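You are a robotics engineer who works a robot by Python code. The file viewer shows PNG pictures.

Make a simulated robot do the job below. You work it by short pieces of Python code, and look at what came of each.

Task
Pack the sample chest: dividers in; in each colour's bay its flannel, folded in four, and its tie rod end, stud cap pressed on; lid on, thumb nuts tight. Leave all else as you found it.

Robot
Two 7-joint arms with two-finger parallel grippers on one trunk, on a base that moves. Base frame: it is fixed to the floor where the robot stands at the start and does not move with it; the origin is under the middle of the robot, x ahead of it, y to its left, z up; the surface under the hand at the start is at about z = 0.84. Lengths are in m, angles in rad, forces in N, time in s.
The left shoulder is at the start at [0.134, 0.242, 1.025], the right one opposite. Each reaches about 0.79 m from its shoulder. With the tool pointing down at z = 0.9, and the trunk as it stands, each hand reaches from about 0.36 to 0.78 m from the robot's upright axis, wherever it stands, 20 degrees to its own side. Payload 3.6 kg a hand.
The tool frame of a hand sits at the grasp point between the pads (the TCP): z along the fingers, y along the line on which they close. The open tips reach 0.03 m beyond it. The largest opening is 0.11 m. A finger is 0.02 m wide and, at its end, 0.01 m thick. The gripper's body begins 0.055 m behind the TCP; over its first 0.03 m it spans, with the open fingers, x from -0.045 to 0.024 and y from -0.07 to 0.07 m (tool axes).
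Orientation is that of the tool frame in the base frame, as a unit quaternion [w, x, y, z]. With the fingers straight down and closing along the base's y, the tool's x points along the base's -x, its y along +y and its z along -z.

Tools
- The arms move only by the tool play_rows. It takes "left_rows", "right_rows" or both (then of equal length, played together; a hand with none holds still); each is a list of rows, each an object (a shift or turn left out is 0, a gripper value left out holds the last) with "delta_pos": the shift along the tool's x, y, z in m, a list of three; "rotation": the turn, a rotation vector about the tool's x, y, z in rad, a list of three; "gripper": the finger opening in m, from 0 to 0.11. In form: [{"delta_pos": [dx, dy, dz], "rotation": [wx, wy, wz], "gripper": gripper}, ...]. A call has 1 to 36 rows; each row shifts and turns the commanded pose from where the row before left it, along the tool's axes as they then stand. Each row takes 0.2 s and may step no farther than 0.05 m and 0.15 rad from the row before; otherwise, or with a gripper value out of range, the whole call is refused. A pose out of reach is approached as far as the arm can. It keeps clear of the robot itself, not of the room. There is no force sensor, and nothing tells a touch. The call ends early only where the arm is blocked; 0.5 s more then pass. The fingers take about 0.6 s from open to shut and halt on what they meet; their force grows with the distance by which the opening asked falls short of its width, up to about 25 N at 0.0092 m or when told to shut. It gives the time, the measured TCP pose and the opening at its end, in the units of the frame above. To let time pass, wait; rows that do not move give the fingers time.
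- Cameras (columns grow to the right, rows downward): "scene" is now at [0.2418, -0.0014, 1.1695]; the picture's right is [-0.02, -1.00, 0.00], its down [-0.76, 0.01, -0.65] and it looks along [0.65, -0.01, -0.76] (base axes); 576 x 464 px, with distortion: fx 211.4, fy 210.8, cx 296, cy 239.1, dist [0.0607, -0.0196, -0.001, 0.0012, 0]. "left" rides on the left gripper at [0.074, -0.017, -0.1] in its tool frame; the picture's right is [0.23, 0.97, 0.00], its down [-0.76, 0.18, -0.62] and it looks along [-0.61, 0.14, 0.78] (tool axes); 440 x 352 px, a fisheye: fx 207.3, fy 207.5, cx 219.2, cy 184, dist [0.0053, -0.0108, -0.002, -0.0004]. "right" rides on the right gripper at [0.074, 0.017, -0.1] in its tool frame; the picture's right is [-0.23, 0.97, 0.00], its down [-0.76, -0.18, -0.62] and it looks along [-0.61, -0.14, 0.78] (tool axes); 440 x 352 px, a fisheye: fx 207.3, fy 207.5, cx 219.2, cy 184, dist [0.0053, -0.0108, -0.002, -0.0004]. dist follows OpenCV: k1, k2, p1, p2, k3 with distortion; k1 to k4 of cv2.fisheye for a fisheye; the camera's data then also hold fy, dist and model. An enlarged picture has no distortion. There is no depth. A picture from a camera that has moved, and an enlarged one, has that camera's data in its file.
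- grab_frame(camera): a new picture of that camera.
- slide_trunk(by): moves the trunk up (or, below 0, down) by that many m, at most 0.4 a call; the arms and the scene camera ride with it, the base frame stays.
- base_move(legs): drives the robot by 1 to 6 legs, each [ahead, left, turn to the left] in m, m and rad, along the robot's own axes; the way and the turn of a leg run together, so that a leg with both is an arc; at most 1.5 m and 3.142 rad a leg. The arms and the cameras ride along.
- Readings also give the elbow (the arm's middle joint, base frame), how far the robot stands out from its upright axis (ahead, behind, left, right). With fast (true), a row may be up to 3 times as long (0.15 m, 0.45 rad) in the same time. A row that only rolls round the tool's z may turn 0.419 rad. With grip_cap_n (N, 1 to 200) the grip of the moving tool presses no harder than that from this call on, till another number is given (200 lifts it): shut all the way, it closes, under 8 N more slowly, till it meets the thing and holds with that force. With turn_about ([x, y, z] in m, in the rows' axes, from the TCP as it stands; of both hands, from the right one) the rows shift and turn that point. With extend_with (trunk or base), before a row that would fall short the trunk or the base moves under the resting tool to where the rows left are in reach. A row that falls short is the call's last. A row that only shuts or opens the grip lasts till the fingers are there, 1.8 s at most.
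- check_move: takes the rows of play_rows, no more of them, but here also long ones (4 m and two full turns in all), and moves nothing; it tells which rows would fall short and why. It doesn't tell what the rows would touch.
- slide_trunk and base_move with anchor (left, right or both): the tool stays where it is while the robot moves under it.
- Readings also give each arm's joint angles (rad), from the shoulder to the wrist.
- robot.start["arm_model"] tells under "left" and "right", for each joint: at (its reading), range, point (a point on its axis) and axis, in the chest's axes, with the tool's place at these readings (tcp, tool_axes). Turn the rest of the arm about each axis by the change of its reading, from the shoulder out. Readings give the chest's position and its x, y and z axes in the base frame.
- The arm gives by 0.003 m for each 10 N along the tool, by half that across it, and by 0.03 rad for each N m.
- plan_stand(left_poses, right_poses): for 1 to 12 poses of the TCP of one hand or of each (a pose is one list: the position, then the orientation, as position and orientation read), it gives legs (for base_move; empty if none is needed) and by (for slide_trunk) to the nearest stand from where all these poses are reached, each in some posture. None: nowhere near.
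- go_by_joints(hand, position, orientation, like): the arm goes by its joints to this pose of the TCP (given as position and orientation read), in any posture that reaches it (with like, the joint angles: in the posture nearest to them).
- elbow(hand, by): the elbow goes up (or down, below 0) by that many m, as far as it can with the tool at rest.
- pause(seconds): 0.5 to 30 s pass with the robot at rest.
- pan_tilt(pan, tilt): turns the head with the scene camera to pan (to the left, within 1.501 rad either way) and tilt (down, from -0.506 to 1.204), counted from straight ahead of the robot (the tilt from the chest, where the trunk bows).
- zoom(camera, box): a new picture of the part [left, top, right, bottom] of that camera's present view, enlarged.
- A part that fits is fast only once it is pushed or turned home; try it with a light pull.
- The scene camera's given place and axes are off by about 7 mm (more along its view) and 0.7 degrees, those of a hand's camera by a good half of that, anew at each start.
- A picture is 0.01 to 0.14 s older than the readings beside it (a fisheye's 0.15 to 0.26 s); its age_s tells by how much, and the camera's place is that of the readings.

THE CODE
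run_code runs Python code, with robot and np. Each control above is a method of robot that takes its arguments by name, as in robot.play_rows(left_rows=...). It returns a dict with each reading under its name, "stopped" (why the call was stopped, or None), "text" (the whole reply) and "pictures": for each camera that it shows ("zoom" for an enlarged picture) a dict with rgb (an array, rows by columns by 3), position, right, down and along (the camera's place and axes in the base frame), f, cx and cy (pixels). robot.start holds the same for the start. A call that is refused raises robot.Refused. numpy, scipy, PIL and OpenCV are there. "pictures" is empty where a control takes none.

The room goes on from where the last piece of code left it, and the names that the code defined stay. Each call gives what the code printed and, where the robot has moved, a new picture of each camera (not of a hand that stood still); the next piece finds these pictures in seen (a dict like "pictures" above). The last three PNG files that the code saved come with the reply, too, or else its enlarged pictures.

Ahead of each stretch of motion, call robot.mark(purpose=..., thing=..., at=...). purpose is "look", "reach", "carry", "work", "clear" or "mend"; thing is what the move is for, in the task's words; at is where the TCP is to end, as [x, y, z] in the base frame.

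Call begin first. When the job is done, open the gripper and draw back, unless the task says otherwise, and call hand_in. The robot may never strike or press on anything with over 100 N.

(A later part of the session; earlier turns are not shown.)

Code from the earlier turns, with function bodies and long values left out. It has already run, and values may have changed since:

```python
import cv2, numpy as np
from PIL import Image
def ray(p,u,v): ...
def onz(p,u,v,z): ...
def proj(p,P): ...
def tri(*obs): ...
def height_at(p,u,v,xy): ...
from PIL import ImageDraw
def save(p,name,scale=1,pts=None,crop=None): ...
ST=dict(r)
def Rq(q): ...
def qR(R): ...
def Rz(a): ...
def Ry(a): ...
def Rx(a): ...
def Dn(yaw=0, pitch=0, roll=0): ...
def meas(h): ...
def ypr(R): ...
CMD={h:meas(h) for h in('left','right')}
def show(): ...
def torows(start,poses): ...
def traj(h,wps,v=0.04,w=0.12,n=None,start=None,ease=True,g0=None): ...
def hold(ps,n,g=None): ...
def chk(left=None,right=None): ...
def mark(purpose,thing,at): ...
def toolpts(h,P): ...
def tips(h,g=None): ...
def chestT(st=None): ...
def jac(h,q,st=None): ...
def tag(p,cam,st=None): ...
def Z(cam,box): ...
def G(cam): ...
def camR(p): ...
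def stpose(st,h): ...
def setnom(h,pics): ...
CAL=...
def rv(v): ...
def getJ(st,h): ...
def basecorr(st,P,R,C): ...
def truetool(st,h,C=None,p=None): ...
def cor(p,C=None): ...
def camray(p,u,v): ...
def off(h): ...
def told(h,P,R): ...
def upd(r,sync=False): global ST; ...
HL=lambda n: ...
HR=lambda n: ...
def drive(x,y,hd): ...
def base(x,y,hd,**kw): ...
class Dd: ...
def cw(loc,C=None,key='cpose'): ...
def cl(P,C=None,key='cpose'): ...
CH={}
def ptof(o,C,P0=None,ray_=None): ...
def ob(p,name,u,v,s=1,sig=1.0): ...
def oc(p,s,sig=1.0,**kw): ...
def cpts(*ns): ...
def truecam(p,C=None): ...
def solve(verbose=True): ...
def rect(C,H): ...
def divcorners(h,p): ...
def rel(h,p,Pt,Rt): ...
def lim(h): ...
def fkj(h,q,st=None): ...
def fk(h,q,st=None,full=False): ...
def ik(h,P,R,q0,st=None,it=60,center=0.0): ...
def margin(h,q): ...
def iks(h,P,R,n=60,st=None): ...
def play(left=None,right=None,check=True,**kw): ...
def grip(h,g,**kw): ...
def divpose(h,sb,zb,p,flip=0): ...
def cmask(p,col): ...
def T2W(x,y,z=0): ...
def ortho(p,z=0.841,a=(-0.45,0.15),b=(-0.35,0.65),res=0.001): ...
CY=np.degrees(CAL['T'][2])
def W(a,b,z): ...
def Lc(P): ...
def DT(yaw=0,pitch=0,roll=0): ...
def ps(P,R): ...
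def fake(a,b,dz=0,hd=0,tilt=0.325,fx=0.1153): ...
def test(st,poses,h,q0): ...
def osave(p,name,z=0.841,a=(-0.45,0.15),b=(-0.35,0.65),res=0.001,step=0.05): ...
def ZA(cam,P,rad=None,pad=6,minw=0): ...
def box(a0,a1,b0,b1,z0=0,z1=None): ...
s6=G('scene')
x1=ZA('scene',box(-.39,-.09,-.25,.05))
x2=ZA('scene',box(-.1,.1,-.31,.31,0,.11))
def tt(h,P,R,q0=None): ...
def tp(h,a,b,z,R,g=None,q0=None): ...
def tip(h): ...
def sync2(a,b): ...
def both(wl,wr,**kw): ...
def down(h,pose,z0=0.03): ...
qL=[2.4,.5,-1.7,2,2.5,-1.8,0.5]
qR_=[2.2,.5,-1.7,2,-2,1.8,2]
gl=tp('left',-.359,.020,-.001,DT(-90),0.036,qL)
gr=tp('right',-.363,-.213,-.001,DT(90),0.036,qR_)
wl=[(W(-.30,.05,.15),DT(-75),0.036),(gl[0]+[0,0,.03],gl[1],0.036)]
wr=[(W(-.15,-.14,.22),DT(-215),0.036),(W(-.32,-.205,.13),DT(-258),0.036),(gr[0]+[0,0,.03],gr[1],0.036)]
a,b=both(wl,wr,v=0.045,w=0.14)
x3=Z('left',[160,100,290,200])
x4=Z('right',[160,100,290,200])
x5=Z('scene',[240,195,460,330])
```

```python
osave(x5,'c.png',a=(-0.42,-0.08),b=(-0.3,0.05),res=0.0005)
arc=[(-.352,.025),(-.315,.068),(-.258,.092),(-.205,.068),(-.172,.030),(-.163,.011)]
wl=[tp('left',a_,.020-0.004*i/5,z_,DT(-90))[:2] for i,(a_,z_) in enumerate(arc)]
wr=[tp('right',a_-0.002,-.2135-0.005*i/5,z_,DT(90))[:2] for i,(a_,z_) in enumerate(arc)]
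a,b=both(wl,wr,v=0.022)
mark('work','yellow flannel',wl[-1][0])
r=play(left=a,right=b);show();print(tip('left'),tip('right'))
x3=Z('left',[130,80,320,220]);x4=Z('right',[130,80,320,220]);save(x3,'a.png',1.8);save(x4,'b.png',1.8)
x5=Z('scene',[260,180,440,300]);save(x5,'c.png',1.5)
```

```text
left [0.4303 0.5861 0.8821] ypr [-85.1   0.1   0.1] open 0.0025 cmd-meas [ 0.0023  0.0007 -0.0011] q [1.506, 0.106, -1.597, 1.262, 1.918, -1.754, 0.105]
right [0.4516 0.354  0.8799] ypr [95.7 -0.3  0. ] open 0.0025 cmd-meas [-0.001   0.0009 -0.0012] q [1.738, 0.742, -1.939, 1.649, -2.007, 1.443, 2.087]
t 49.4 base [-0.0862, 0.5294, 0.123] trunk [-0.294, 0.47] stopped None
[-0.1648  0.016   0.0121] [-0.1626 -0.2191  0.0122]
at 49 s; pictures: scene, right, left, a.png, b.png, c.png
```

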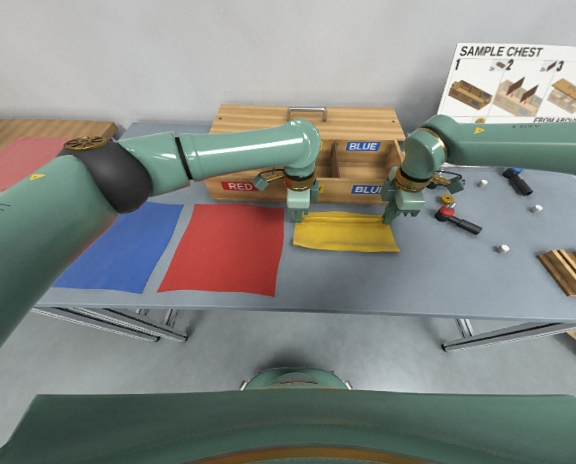

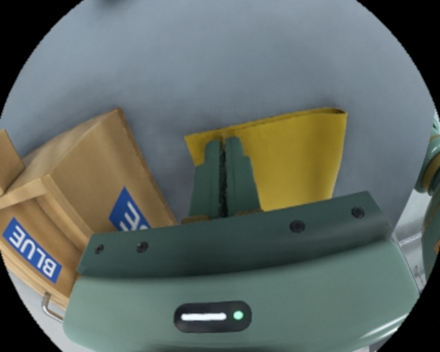

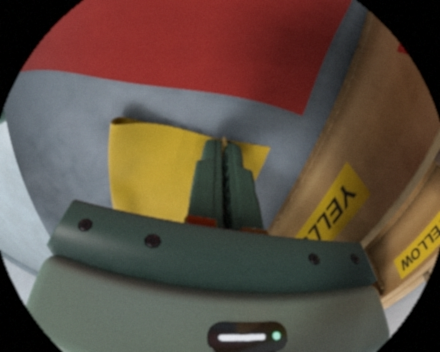

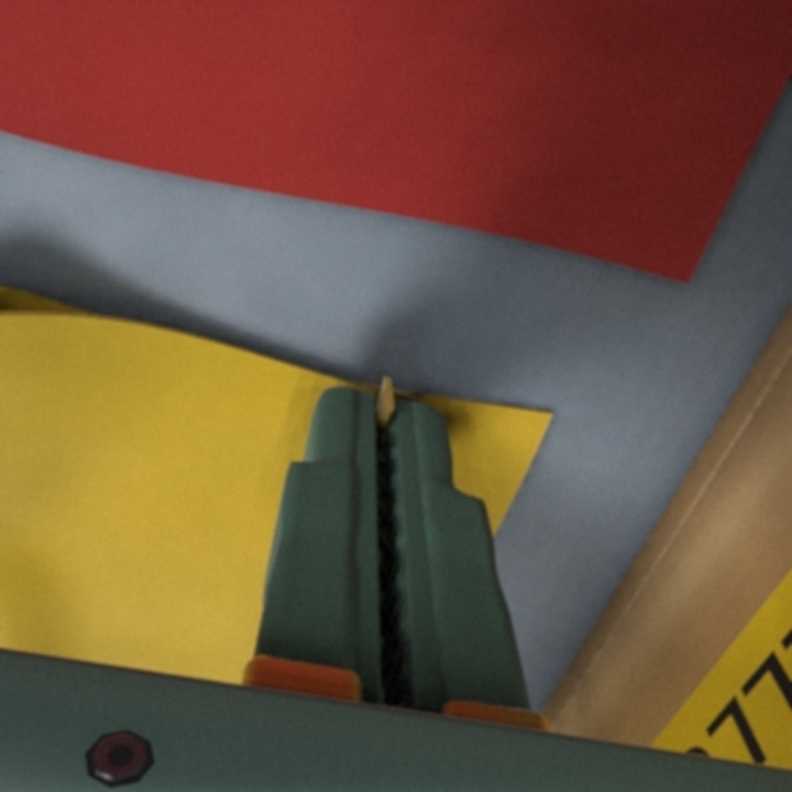

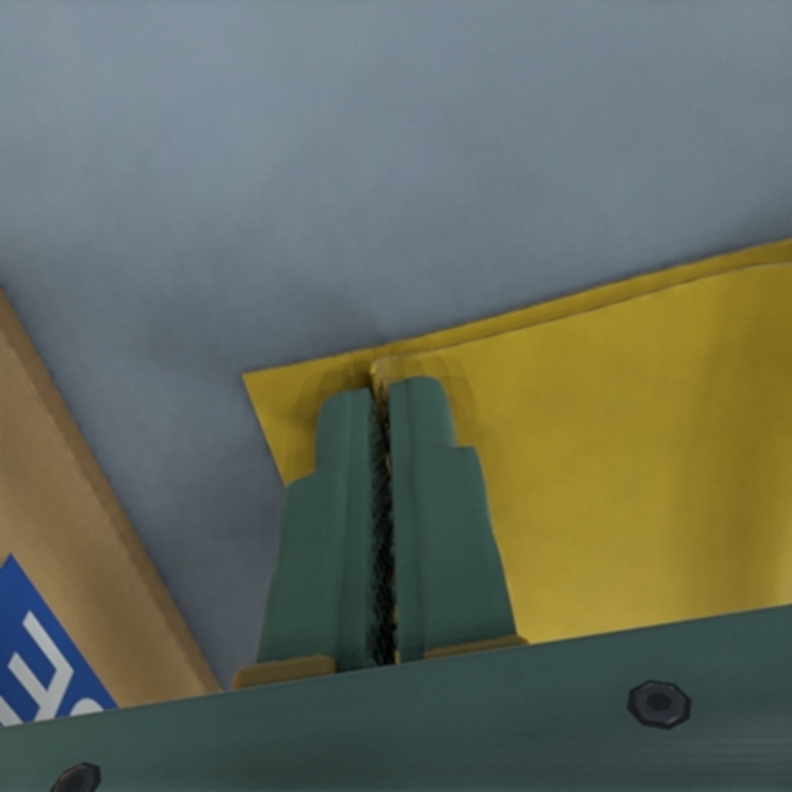

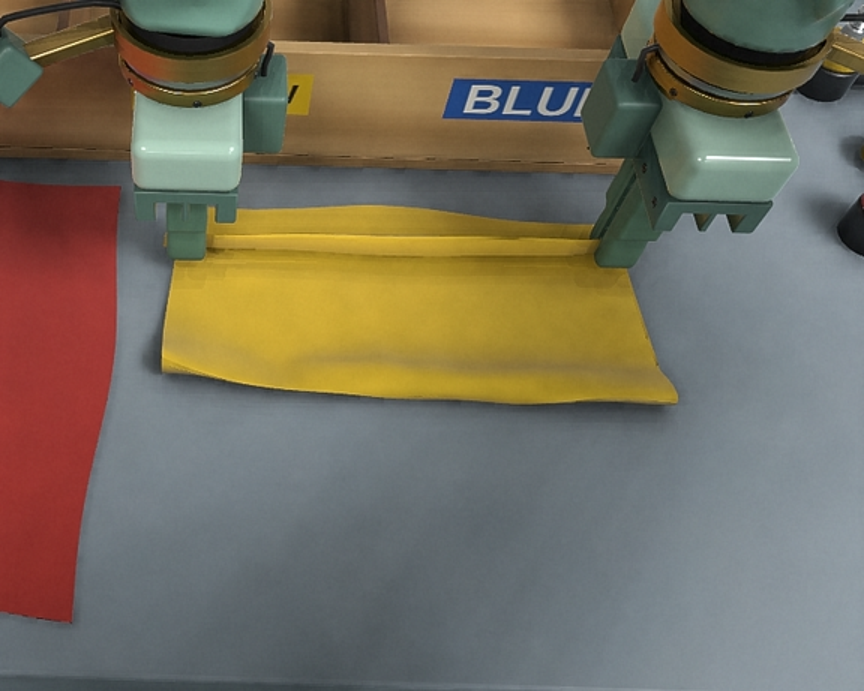

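```python
def pk(p,u,v,z=0.002,s=1): return Lc(onz(cor(p),(u+.5)/s-.5,(v+.5)/s-.5,CAL['T'][3]+z))
print(pk(x3,552,412,s=1.8),pk(x4,243,375,s=1.8),pk(x5,163,370,.004,1.5),pk(x5,678,402,.004,1.5),pk(x5,400,398,.004,1.5),pk(x5,400,235,.01,1.5),pk(x5,400,252,.01,1.5))
ea=Rz(CY)@np.array([1.,0,0]);eb=Rz(CY)@np.array([0,1.,0]);ez=np.array([0,0,1.])
def relrows(h,steps):
    p,R=CMD[h];return [(p+ea*s[0]+eb*s[1]+ez*s[2],R,s[3]) for s in steps]
st=[(.006,0,0,.012),(.014,0,0,.026),(.021,0,0,.04),(.024,0,0.001,.04)]
mark('clear','yellow flannel',CMD['left'][0]+ea*.024)
r=play(left=relrows('left',st),right=relrows('right',st));show()
x3=Z('left',[130,80,320,220]);x4=Z('right',[130,80,320,220]);save(x3,'a.png',1.8);save(x4,'b.png',1.8)
x5=Z('scene',[260,180,440,300]);save(x5,'c.png',1.5)
```

```text
[-0.128   0.0248  0.002 ] [-0.1344 -0.2327  0.002 ] [-0.2426  0.0272  0.004 ] [-0.2532 -0.2383  0.004 ] [-0.2555 -0.0954  0.004 ] [-0.1527 -0.1033  0.01  ] [-0.1649 -0.1022  0.01  ]
left [0.4549 0.5889 0.8824] ypr [-85.1  -0.   -0.2] open 0.0403 cmd-meas [ 0.0016  0.0001 -0.0004] q [1.503, 0.054, -1.571, 1.108, 1.923, -1.761, 0.002]
right [0.4756 0.3564 0.8803] ypr [95.6 -0.3  0.2] open 0.04 cmd-meas [-0.0011  0.0008 -0.0006] q [1.73, 0.691, -1.925, 1.527, -1.97, 1.452, 2.009]
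t 50.6 base [-0.0862, 0.5294, 0.123] trunk [-0.294, 0.47] stopped None
at 51 s; pictures: scene, right, left, a.png, b.png, c.png
```

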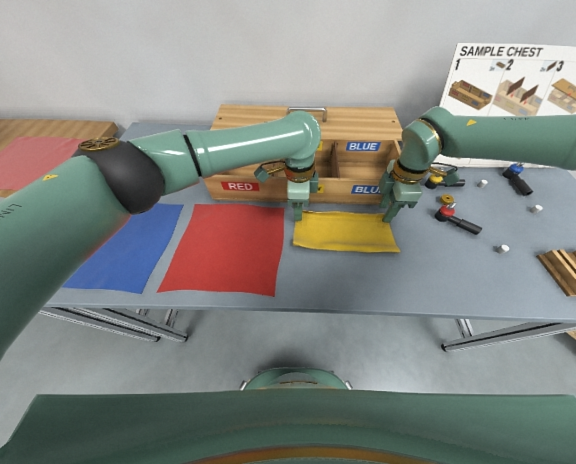

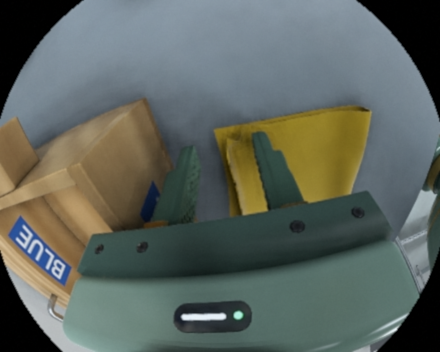

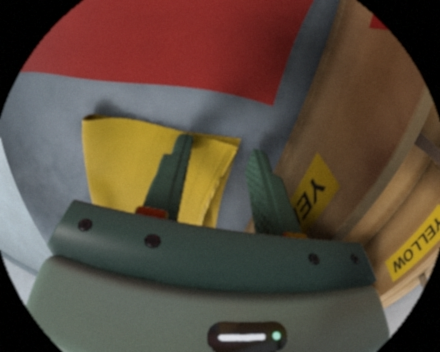

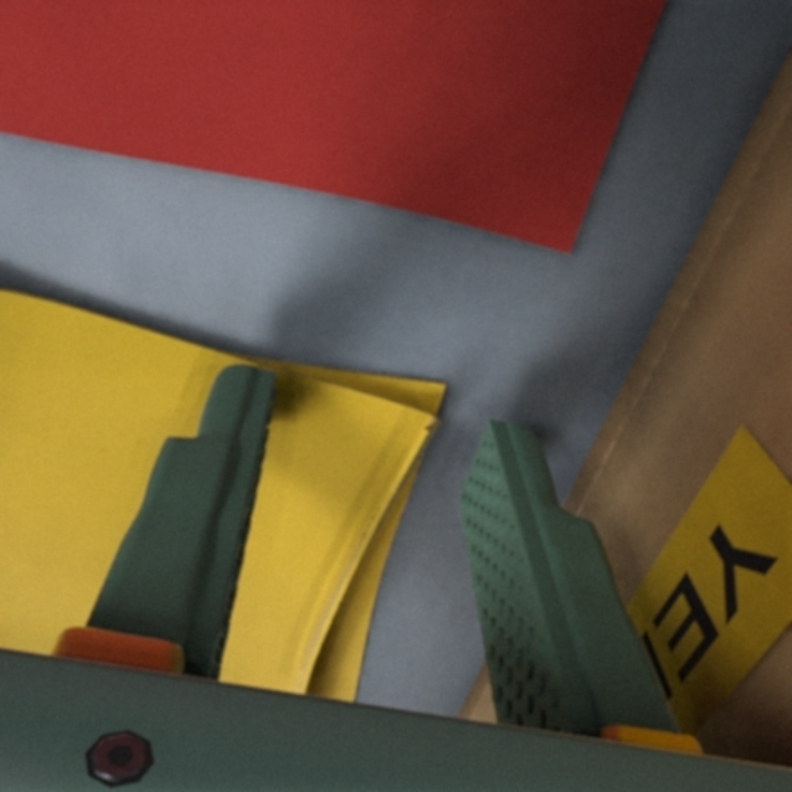

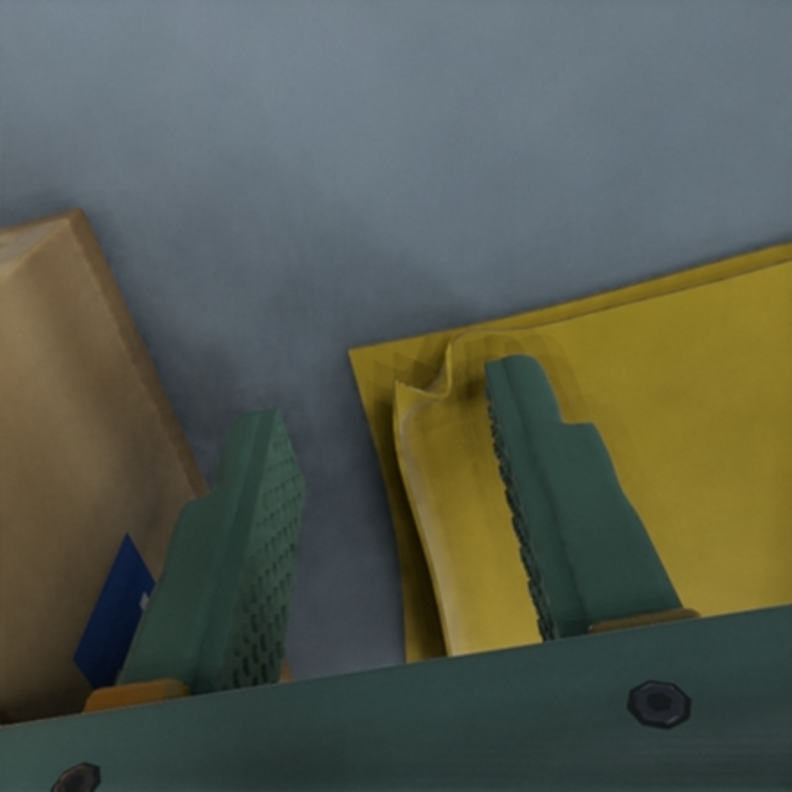

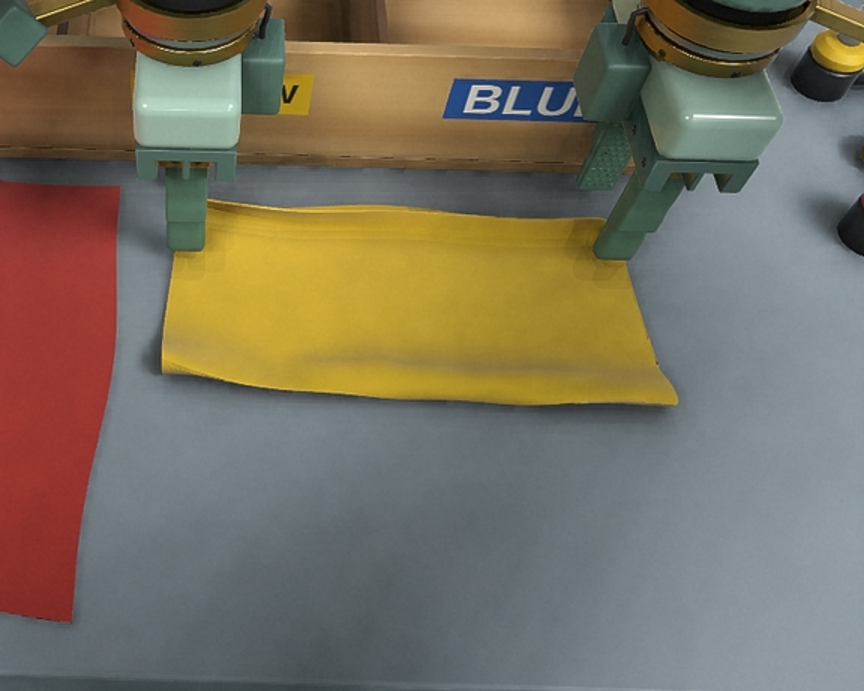

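```python
pl=CMD['left'][0];pr=CMD['right'][0]
wl=[(pl+ez*.03-ea*.004,None),(W(-.22,.10,.14),DT(-85)),(W(-.29,.20,.17),DT(-80))]
wr=[(pr+ez*.03-ea*.004,None),(W(-.175,-.222,.085),DT(135)),tp('right',-.192,-.222,.035,DT(180),0.04)]
a,b=both(wl,wr,v=0.04,w=0.14)
mark('reach','yellow flannel',wr[-1][0])
r=play(left=a,right=b);show()
x4=Z('right',[110,60,330,220]);save(x4,'b.png',1.8)
x5=Z('scene',[270,180,430,280]);osave(x5,'c.png',z=.843,a=(-0.30,-0.08),b=(-0.3,0.05),res=0.0004)
x6=G('right');osave(x6,'a.png',z=.843,a=(-0.30,-0.08),b=(-0.3,0.05),res=0.0004)
```

```text
left [0.2875 0.7595 1.0116] ypr [-75.    0.    0.2] open 0.0403 cmd-meas [ 0.0014  0.0004 -0.0018] q [1.836, 0.848, -1.616, 2.182, 2.26, -1.894, 0.508]
right [0.4244 0.3481 0.9036] ypr [-174.2    0.     0.8] open 0.04 cmd-meas [-0.0004  0.0005 -0.0009] q [1.916, 0.775, -2.107, 1.803, -1.92, 1.374, 0.614]
t 53.6 base [-0.0862, 0.5294, 0.123] trunk [-0.294, 0.47] stopped None
at 54 s; pictures: scene, right, left, b.png, c.png, a.png
```

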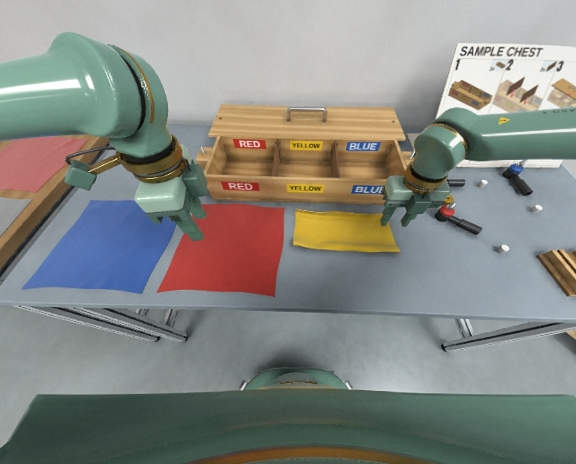

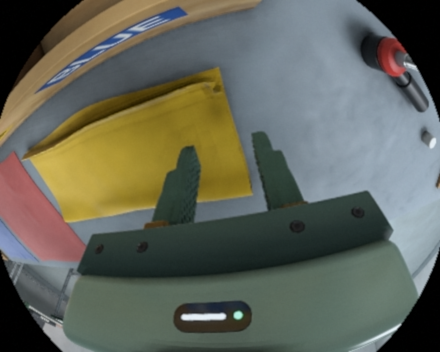

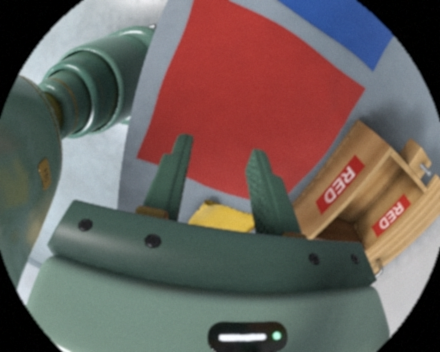

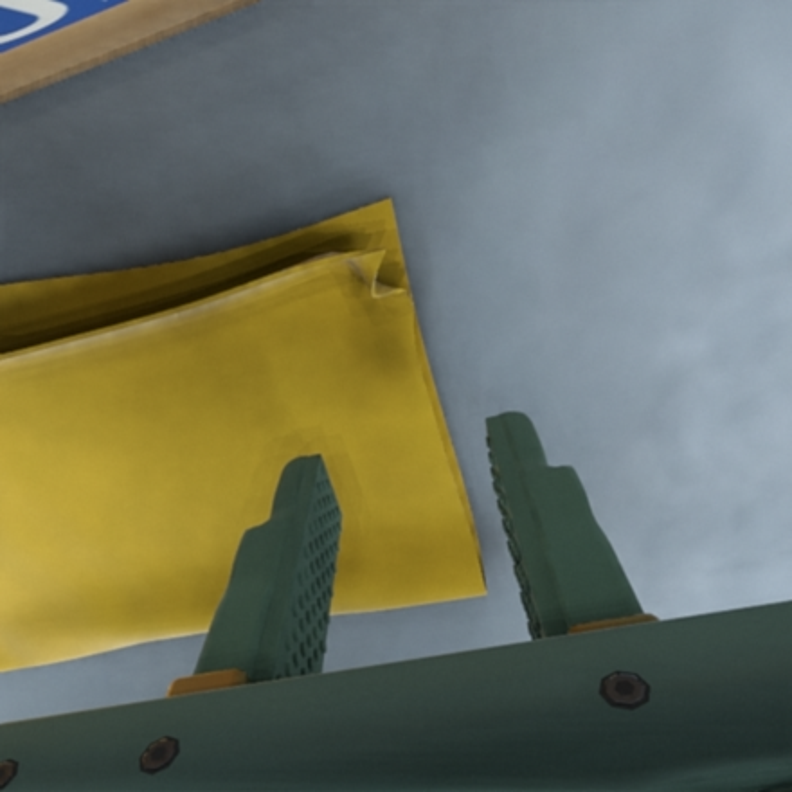

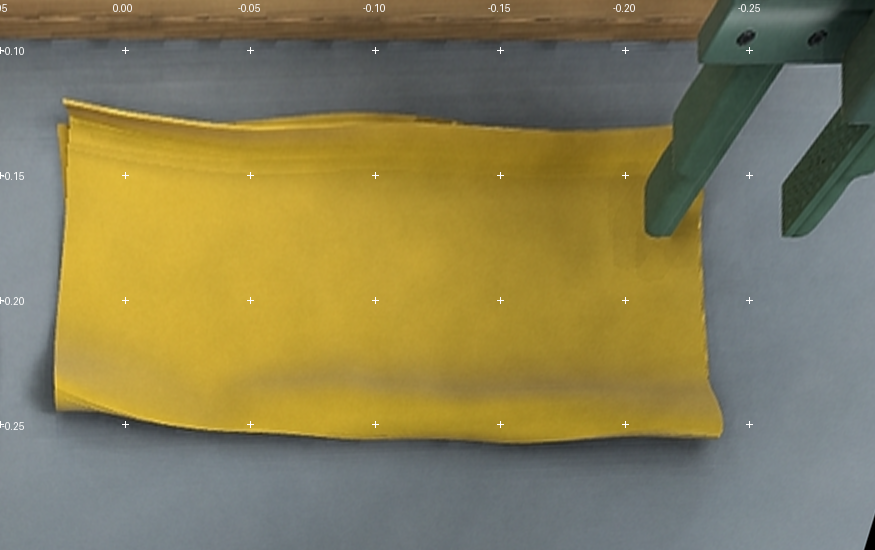

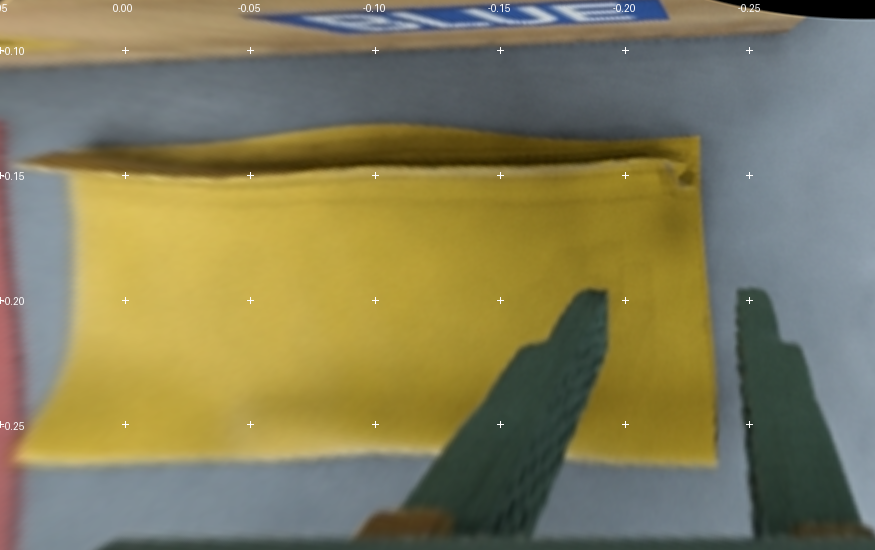

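```python
x7=Z('right',[180,55,250,115]);x8=Z('right',[10,115,110,200]);x9=Z('scene',[280,195,350,260])
save(x7,'a.png',1.8);save(x8,'b.png',1.8);save(x9,'c.png',1.5)
```

```text
at 54 s; pictures: a.png, b.png, c.png
```

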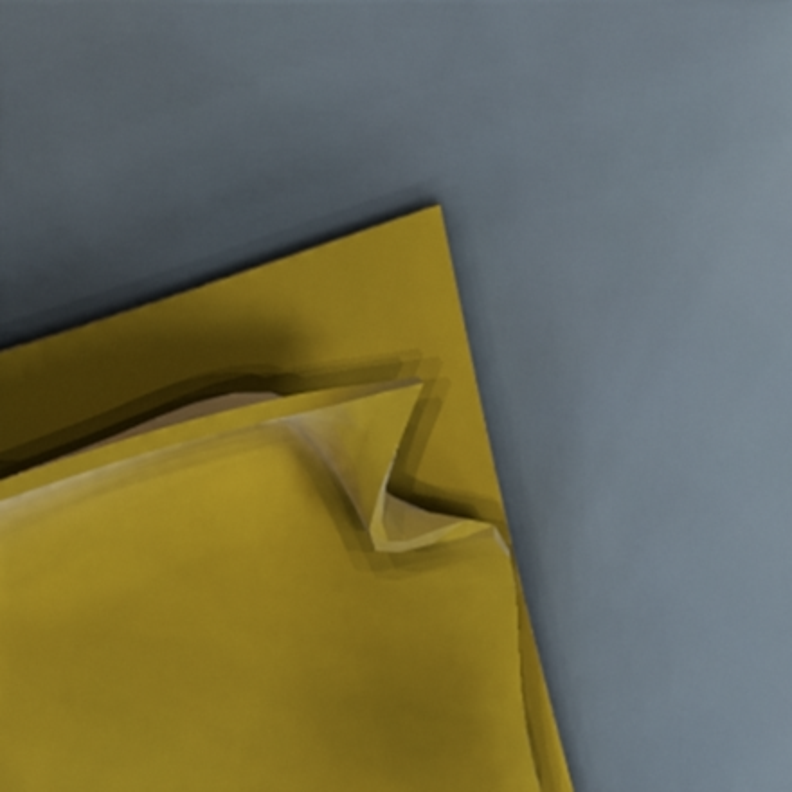

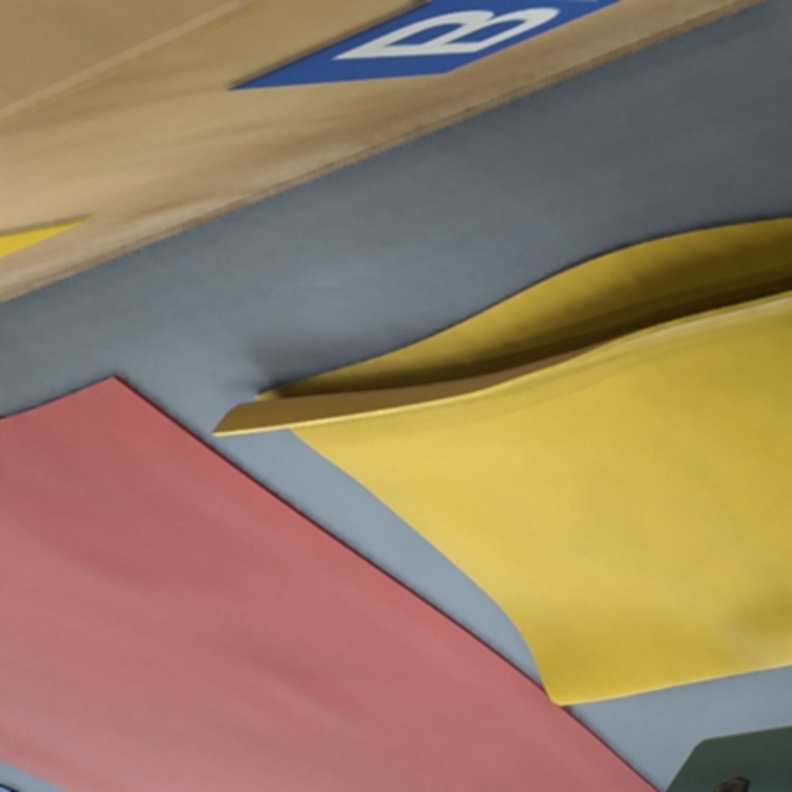

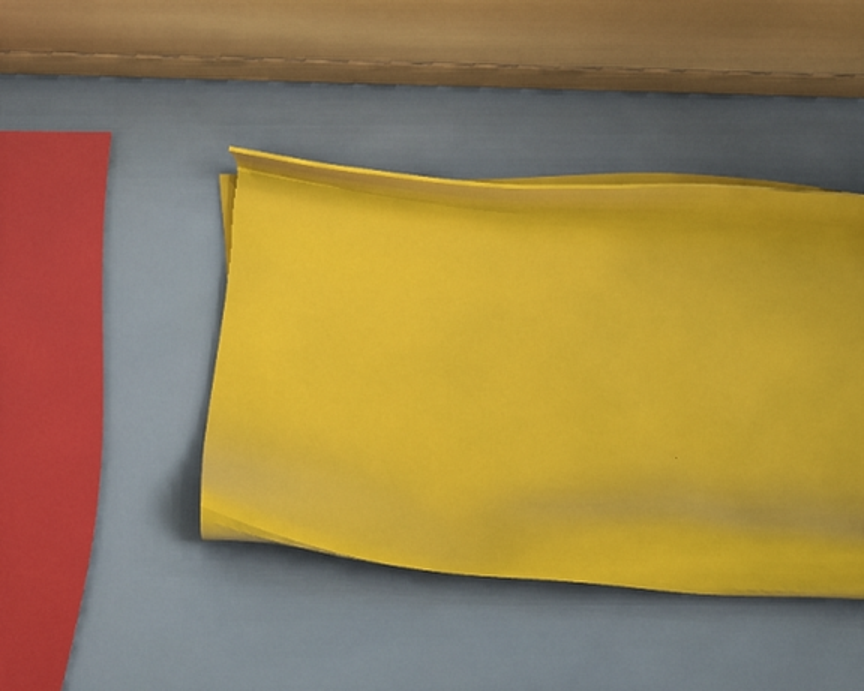

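```python
g2=tp('right',-.193,-.221,0.0,DT(180,0,3),0.036)
mark('reach','yellow flannel',g2[0])
r=play(right=down('right',g2,0.035));print(tip('right'),CMD['right'][0]-meas('right')[0])
x4=Z('right',[150,80,300,200]);save(x4,'a.png',1.5)
mark('work','yellow flannel',g2[0])
r=play(right=[(g2[0],g2[1],g) for g in(.018,0,0)],check=False);show();print(tip('right'))
x4=Z('right',[150,60,300,200]);save(x4,'b.png',1.8)
x5=Z('scene',[330,195,420,270]);save(x5,'c.png',1.5)
```

```text
[-0.1903 -0.2215  0.0016] [-0.0013  0.0006 -0.0016]
left [0.2877 0.7595 1.0114] ypr [-75.   -0.2   0. ] open 0.0403 cmd-meas [ 0.0012  0.0004 -0.0016] q [1.838, 0.845, -1.618, 2.178, 2.262, -1.895, 0.508]
right [0.4237 0.3477 0.8698] ypr [-174.    -0.2   -2.3] open 0.0056 cmd-meas [-0.0008  0.0004 -0.0021] q [1.82, 0.794, -2.089, 1.773, -1.925, 1.272, 0.621]
t 55.9 base [-0.0862, 0.5294, 0.123] trunk [-0.294, 0.47] stopped None
[-0.1905 -0.2212  0.0021]
at 56 s; pictures: scene, right, a.png, b.png, c.png
```

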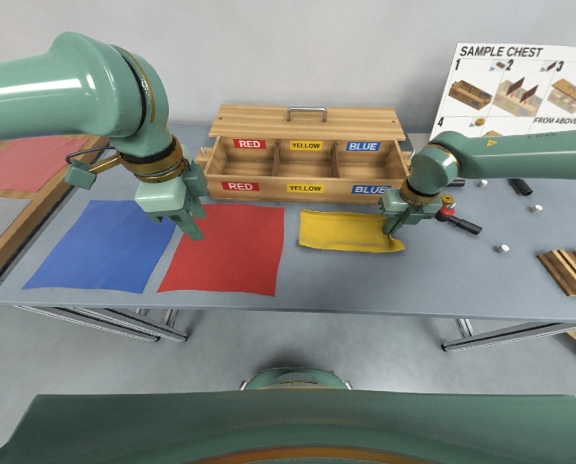

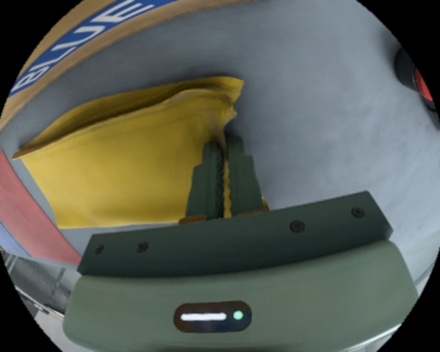

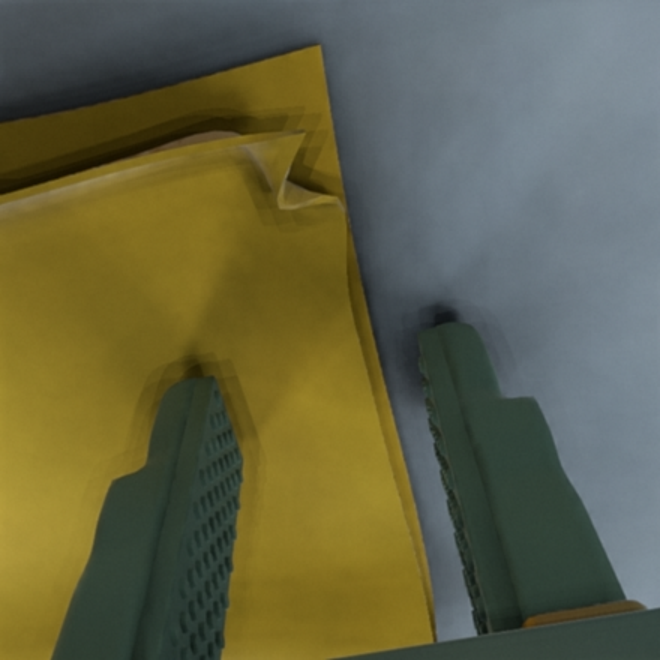

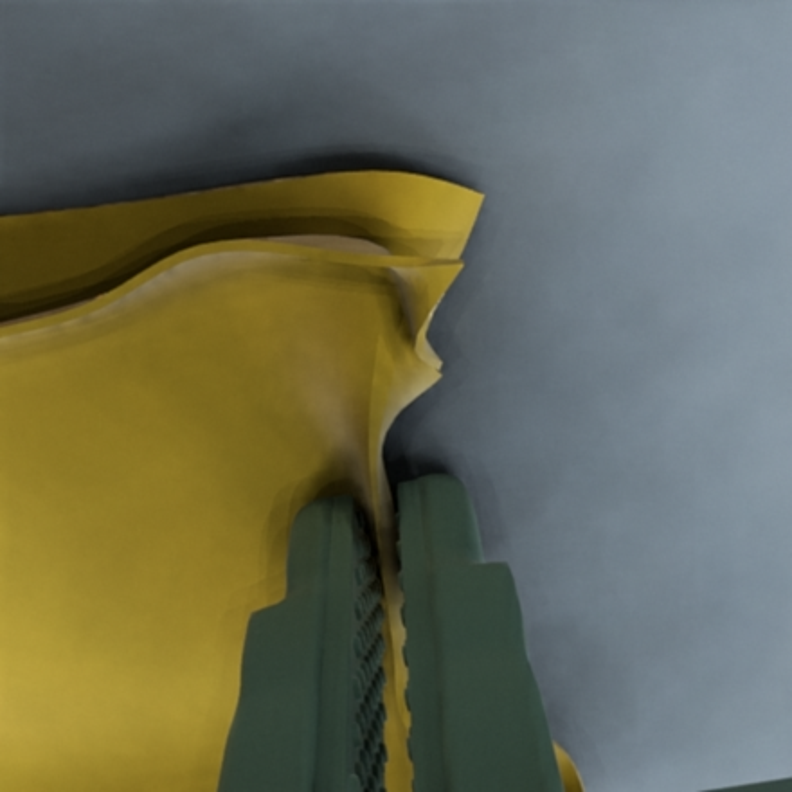

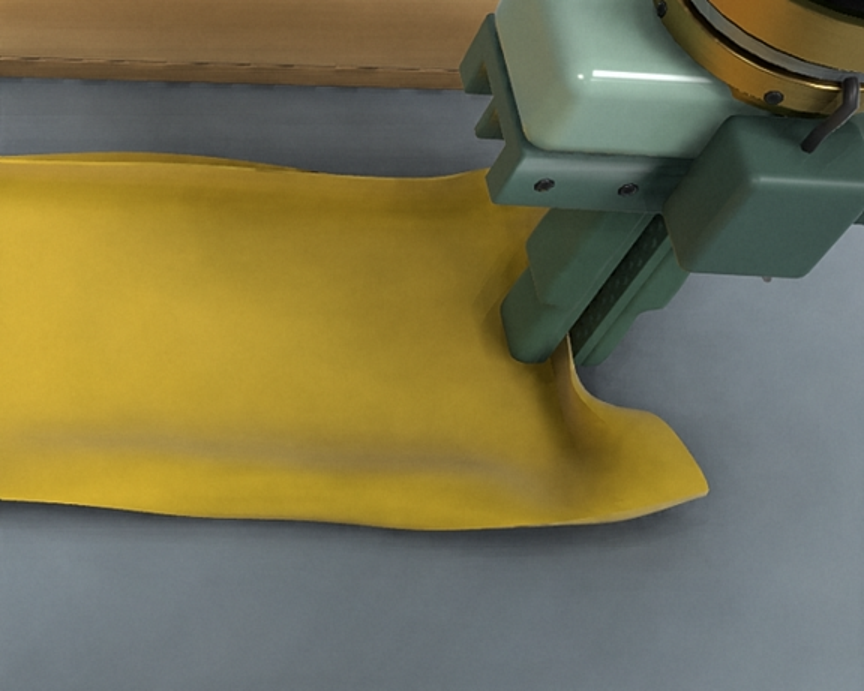

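```python
x5=Z('scene',[270,180,430,280]);osave(x5,'a.png',z=.843,a=(-0.30,-0.08),b=(-0.3,0.05),res=0.0005)
arc=[(-.213,.028),(-.177,.075),(-.118,.098),(-.065,.076),(-.040,.050)]
wr=[tp('right',-.192+0.004*i/4,b_,z_,DT(180,0,3-3*min(i,2)/2))[:2] for i,(b_,z_) in enumerate(arc)]
mark('work','yellow flannel',tp('right',-.188,-.022,.014,DT(180))[0])
r=play(right=traj('right',wr,v=0.022));show();print(tip('right'))
x4=Z('right',[130,50,350,220]);save(x4,'b.png',1.8)
x5=Z('scene',[275,180,385,270]);save(x5,'c.png',1.5)
```

```text
left [0.288  0.7595 1.0114] ypr [-75.   -0.2   0. ] open 0.0403 cmd-meas [ 0.0009  0.0004 -0.0016] q [1.841, 0.845, -1.618, 2.178, 2.265, -1.897, 0.51]
right [0.4112 0.5292 0.9178] ypr [-174.2   -0.2    0.5] open 0.0053 cmd-meas [ 0.0002  0.0004 -0.0003] q [1.857, 0.297, -1.969, 1.597, -1.868, 1.443, 0.862]
t 58.7 base [-0.0862, 0.5294, 0.123] trunk [-0.294, 0.47] stopped None
[-0.1873 -0.0399  0.0503]
at 59 s; pictures: scene, right, a.png, b.png, c.png
```

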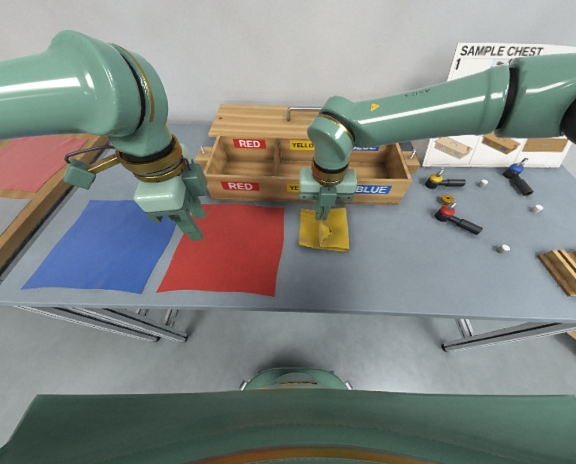

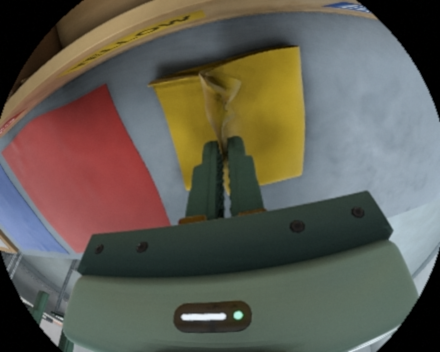

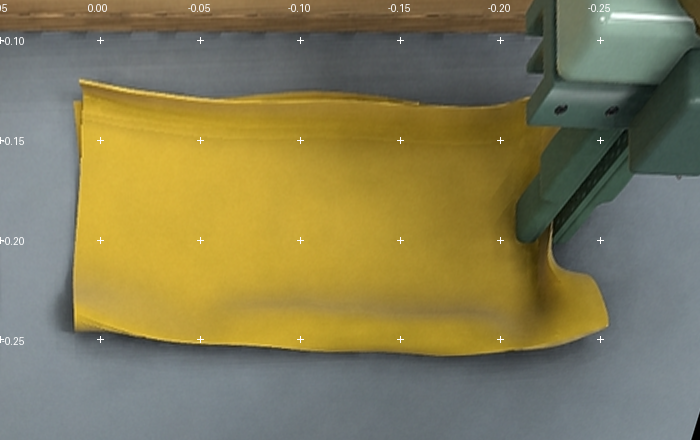

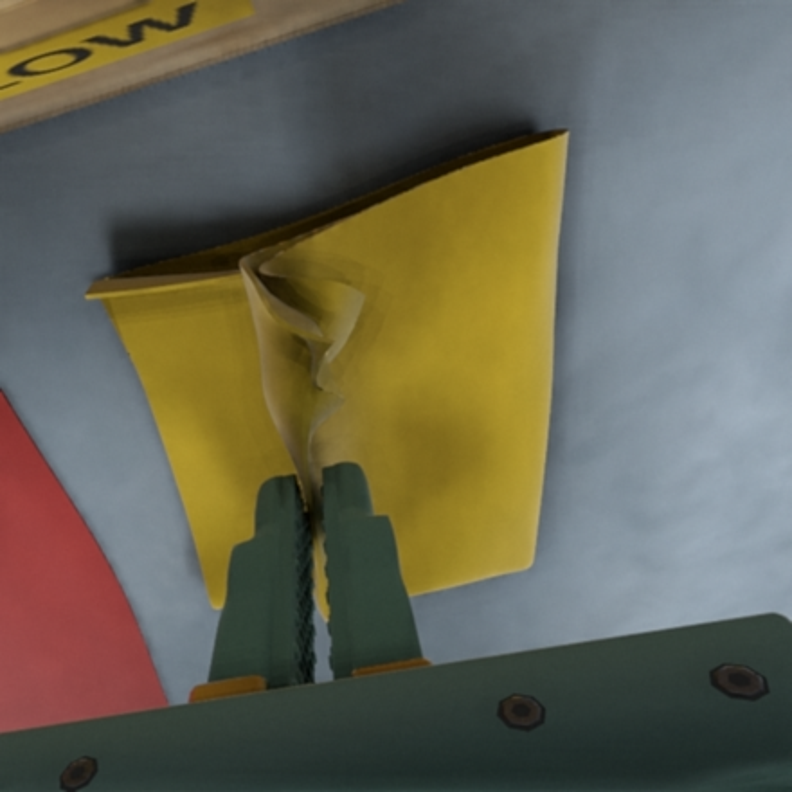

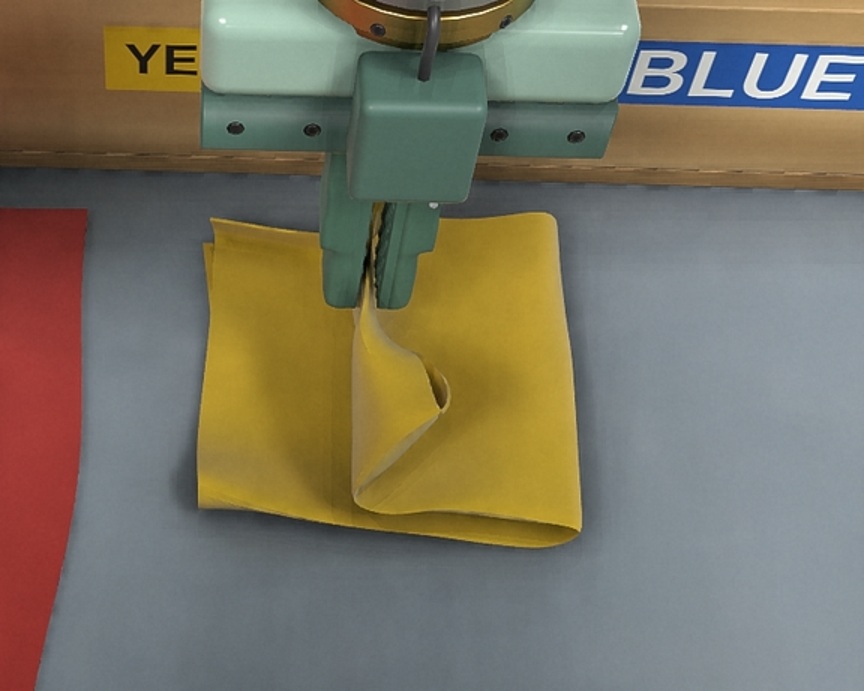

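```python
for th in(25,35,45,55):
    P_,R_,_=tp('right',-.188,-.022,.02,DT(180,0,-th))
    print(th,end=' ');rr=chk(right=[(P_,R_)],left=[(W(-.29,.28,.19),DT(-80))])
    q,e=ik('right',P_,R_,ST['right_joint angles'],center=.1);print(q.round(2),e,[Lc(x).round(3) for x in fkj('right',q)[3][3:]])
```

```text
25 every row is in reach
[ 1.81 -0.12 -2.14  1.2  -1.97  1.81  0.72] 1.2103603150244641e-05 [array([-0.298, -0.163,  0.347]), array([-0.244, -0.091,  0.311]), array([-0.19 ,  0.072,  0.217]), array([-0.189,  0.048,  0.168])]
35 every row is in reach
[ 1.76 -0.26 -2.22  1.02 -2.04  1.99  0.58] 2.5873398028348854e-05 [array([-0.31 , -0.122,  0.332]), array([-0.253, -0.052,  0.296]), array([-0.19 ,  0.105,  0.198]), array([-0.189,  0.073,  0.154])]
45 every row is in reach
[ 1.65 -0.39 -2.24  0.78 -2.29  2.27  0.33] 4.172911154232923e-05 [array([-0.329, -0.086,  0.299]), array([-0.267, -0.02 ,  0.266]), array([-0.19 ,  0.135,  0.174]), array([-0.189,  0.095,  0.136])]
55 right hand would fall short: row 1 (row 1: joint 2 at its end (1 is at the shoulder); short by 0.007 m and 0.105 rad; the last pose is in reach with the trunk moved by -0.05 m; with extend_with the robot looks for a place from which the rows are in reach)
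[ 1.47 -0.39 -2.25  0.46 -2.72  2.58 -0.05] 0.08032554951221316 [array([-0.341, -0.087,  0.249]), array([-0.263, -0.038,  0.219]), array([-0.148,  0.095,  0.132]), array([-0.154,  0.049,  0.103])]
at 59 s; pictures: scene
```

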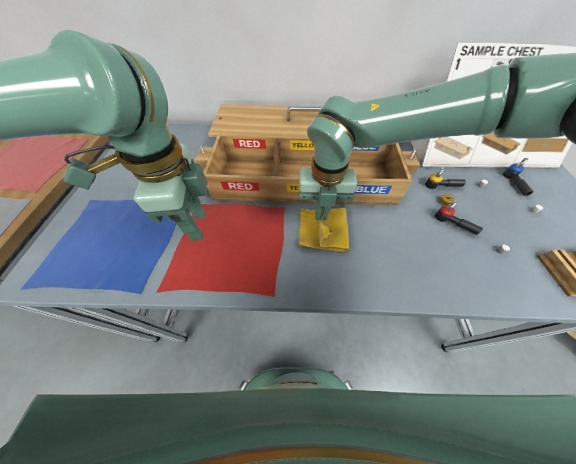

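```python
wr=[tp('right',-.188,-.028,.036,DT(180,0,-22))[:2],tp('right',-.188,-.022,.020,DT(180,0,-42))[:2]]
a,b=both([(W(-.29,.30,.17),DT(-80))],wr,v=0.03,w=0.12)
mark('work','yellow flannel',wr[-1][0])
r=play(left=a,right=b);show();print(tip('right'))
x4=Z('right',[130,50,350,220]);save(x4,'b.png',1.8)
x5=Z('scene',[275,180,385,270]);save(x5,'c.png',1.5)
```

```text
left [0.2784 0.86   1.012 ] ypr [-75.   -0.1  -0.1] open 0.0403 cmd-meas [ 0.0012 -0.0006 -0.0022] q [1.817, 1.152, -1.588, 2.176, 2.283, -1.963, 0.239]
right [0.4097 0.567  0.8816] ypr [-174.3   -0.4   42.7] open 0.005 cmd-meas [-0.0004  0.0008  0.0001] q [1.733, -0.38, -2.334, 0.867, -2.042, 2.1, 0.461]
t 60.9 base [-0.0862, 0.5294, 0.123] trunk [-0.294, 0.47] stopped None
[-0.1869 -0.0224  0.0199]
at 61 s; pictures: scene, right, left, b.png, c.png
```

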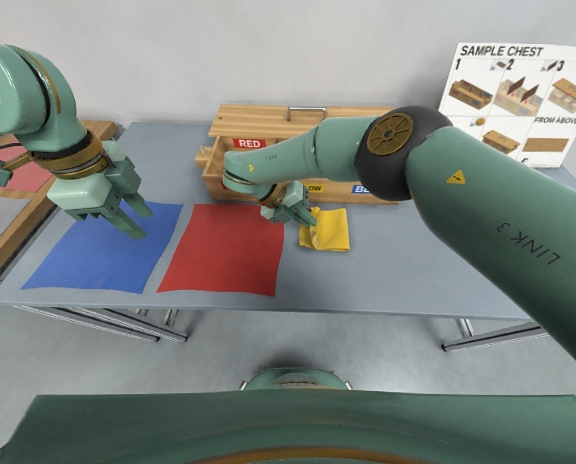

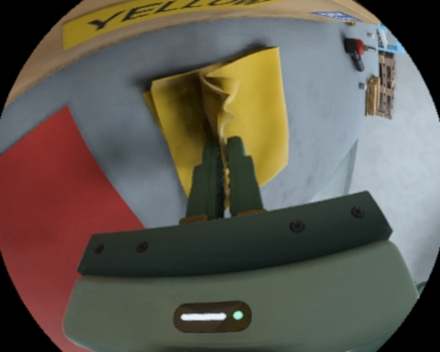

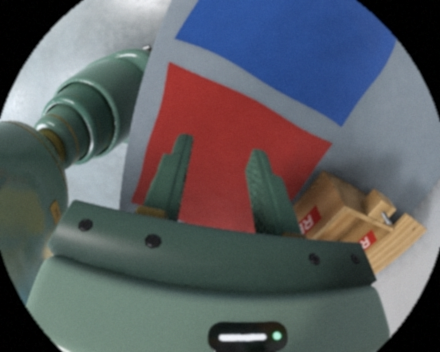

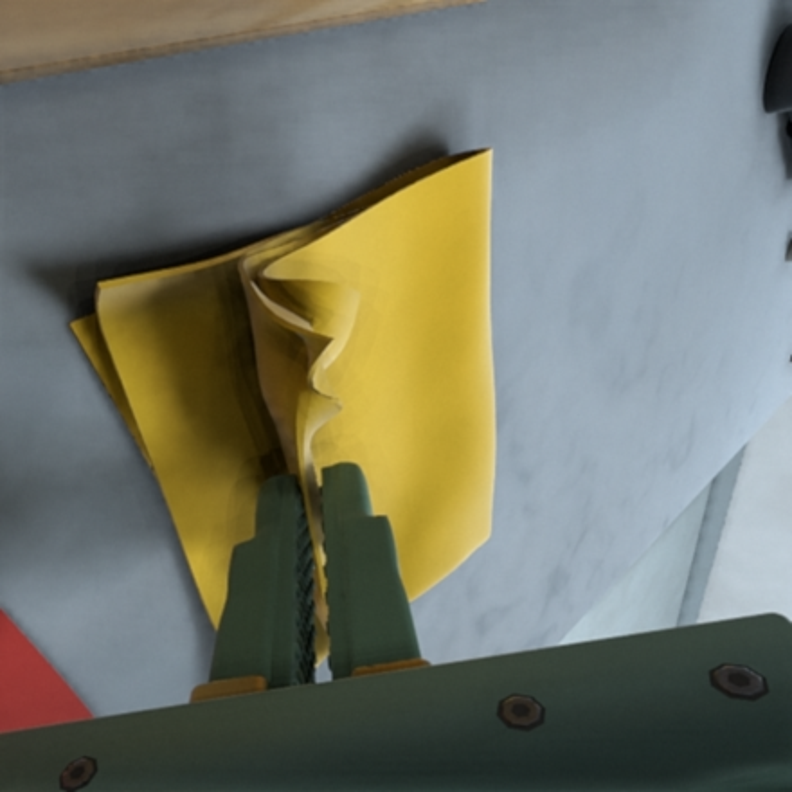

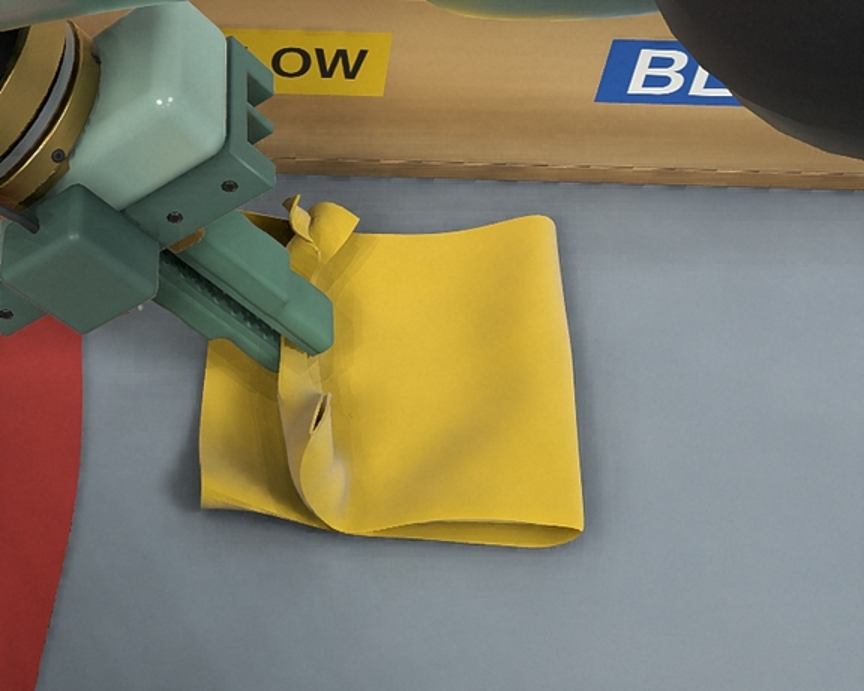

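```python
steps=[(-.020,.020,-41,.012),(-.012,.020,-38,.018),(-.002,.019,-33,.024),(.008,.018,-27,.028),(.018,.018,-21,.030)]
t=[tp('right',-.188,b_,z_,DT(180,0,th),g) for b_,z_,th,g in steps]
mark('clear','yellow flannel',t[-1][0])
r=play(right=t+hold(t,1));show();print(tip('right'))
x4=Z('right',[130,40,350,220]);save(x4,'b.png',1.8)
x5=Z('scene',[275,180,385,270]);save(x5,'c.png',1.5)
```

```text
left [0.2787 0.8597 1.0119] ypr [-75.   -0.2  -0.1] open 0.0403 cmd-meas [ 0.0009 -0.0003 -0.0021] q [1.819, 1.15, -1.588, 2.178, 2.283, -1.963, 0.241]
right [0.4066 0.5975 0.8838] ypr [-174.3   -0.6   21.8] open 0.0295 cmd-meas [-0.0009  0.0008  0.0007] q [1.691, -0.148, -1.951, 1.107, -2.176, 1.925, 0.66]
t 62.6 base [-0.0862, 0.5294, 0.123] trunk [-0.294, 0.47] stopped None
[-0.1863  0.0172  0.0173]
at 63 s; pictures: scene, right, b.png, c.png
```

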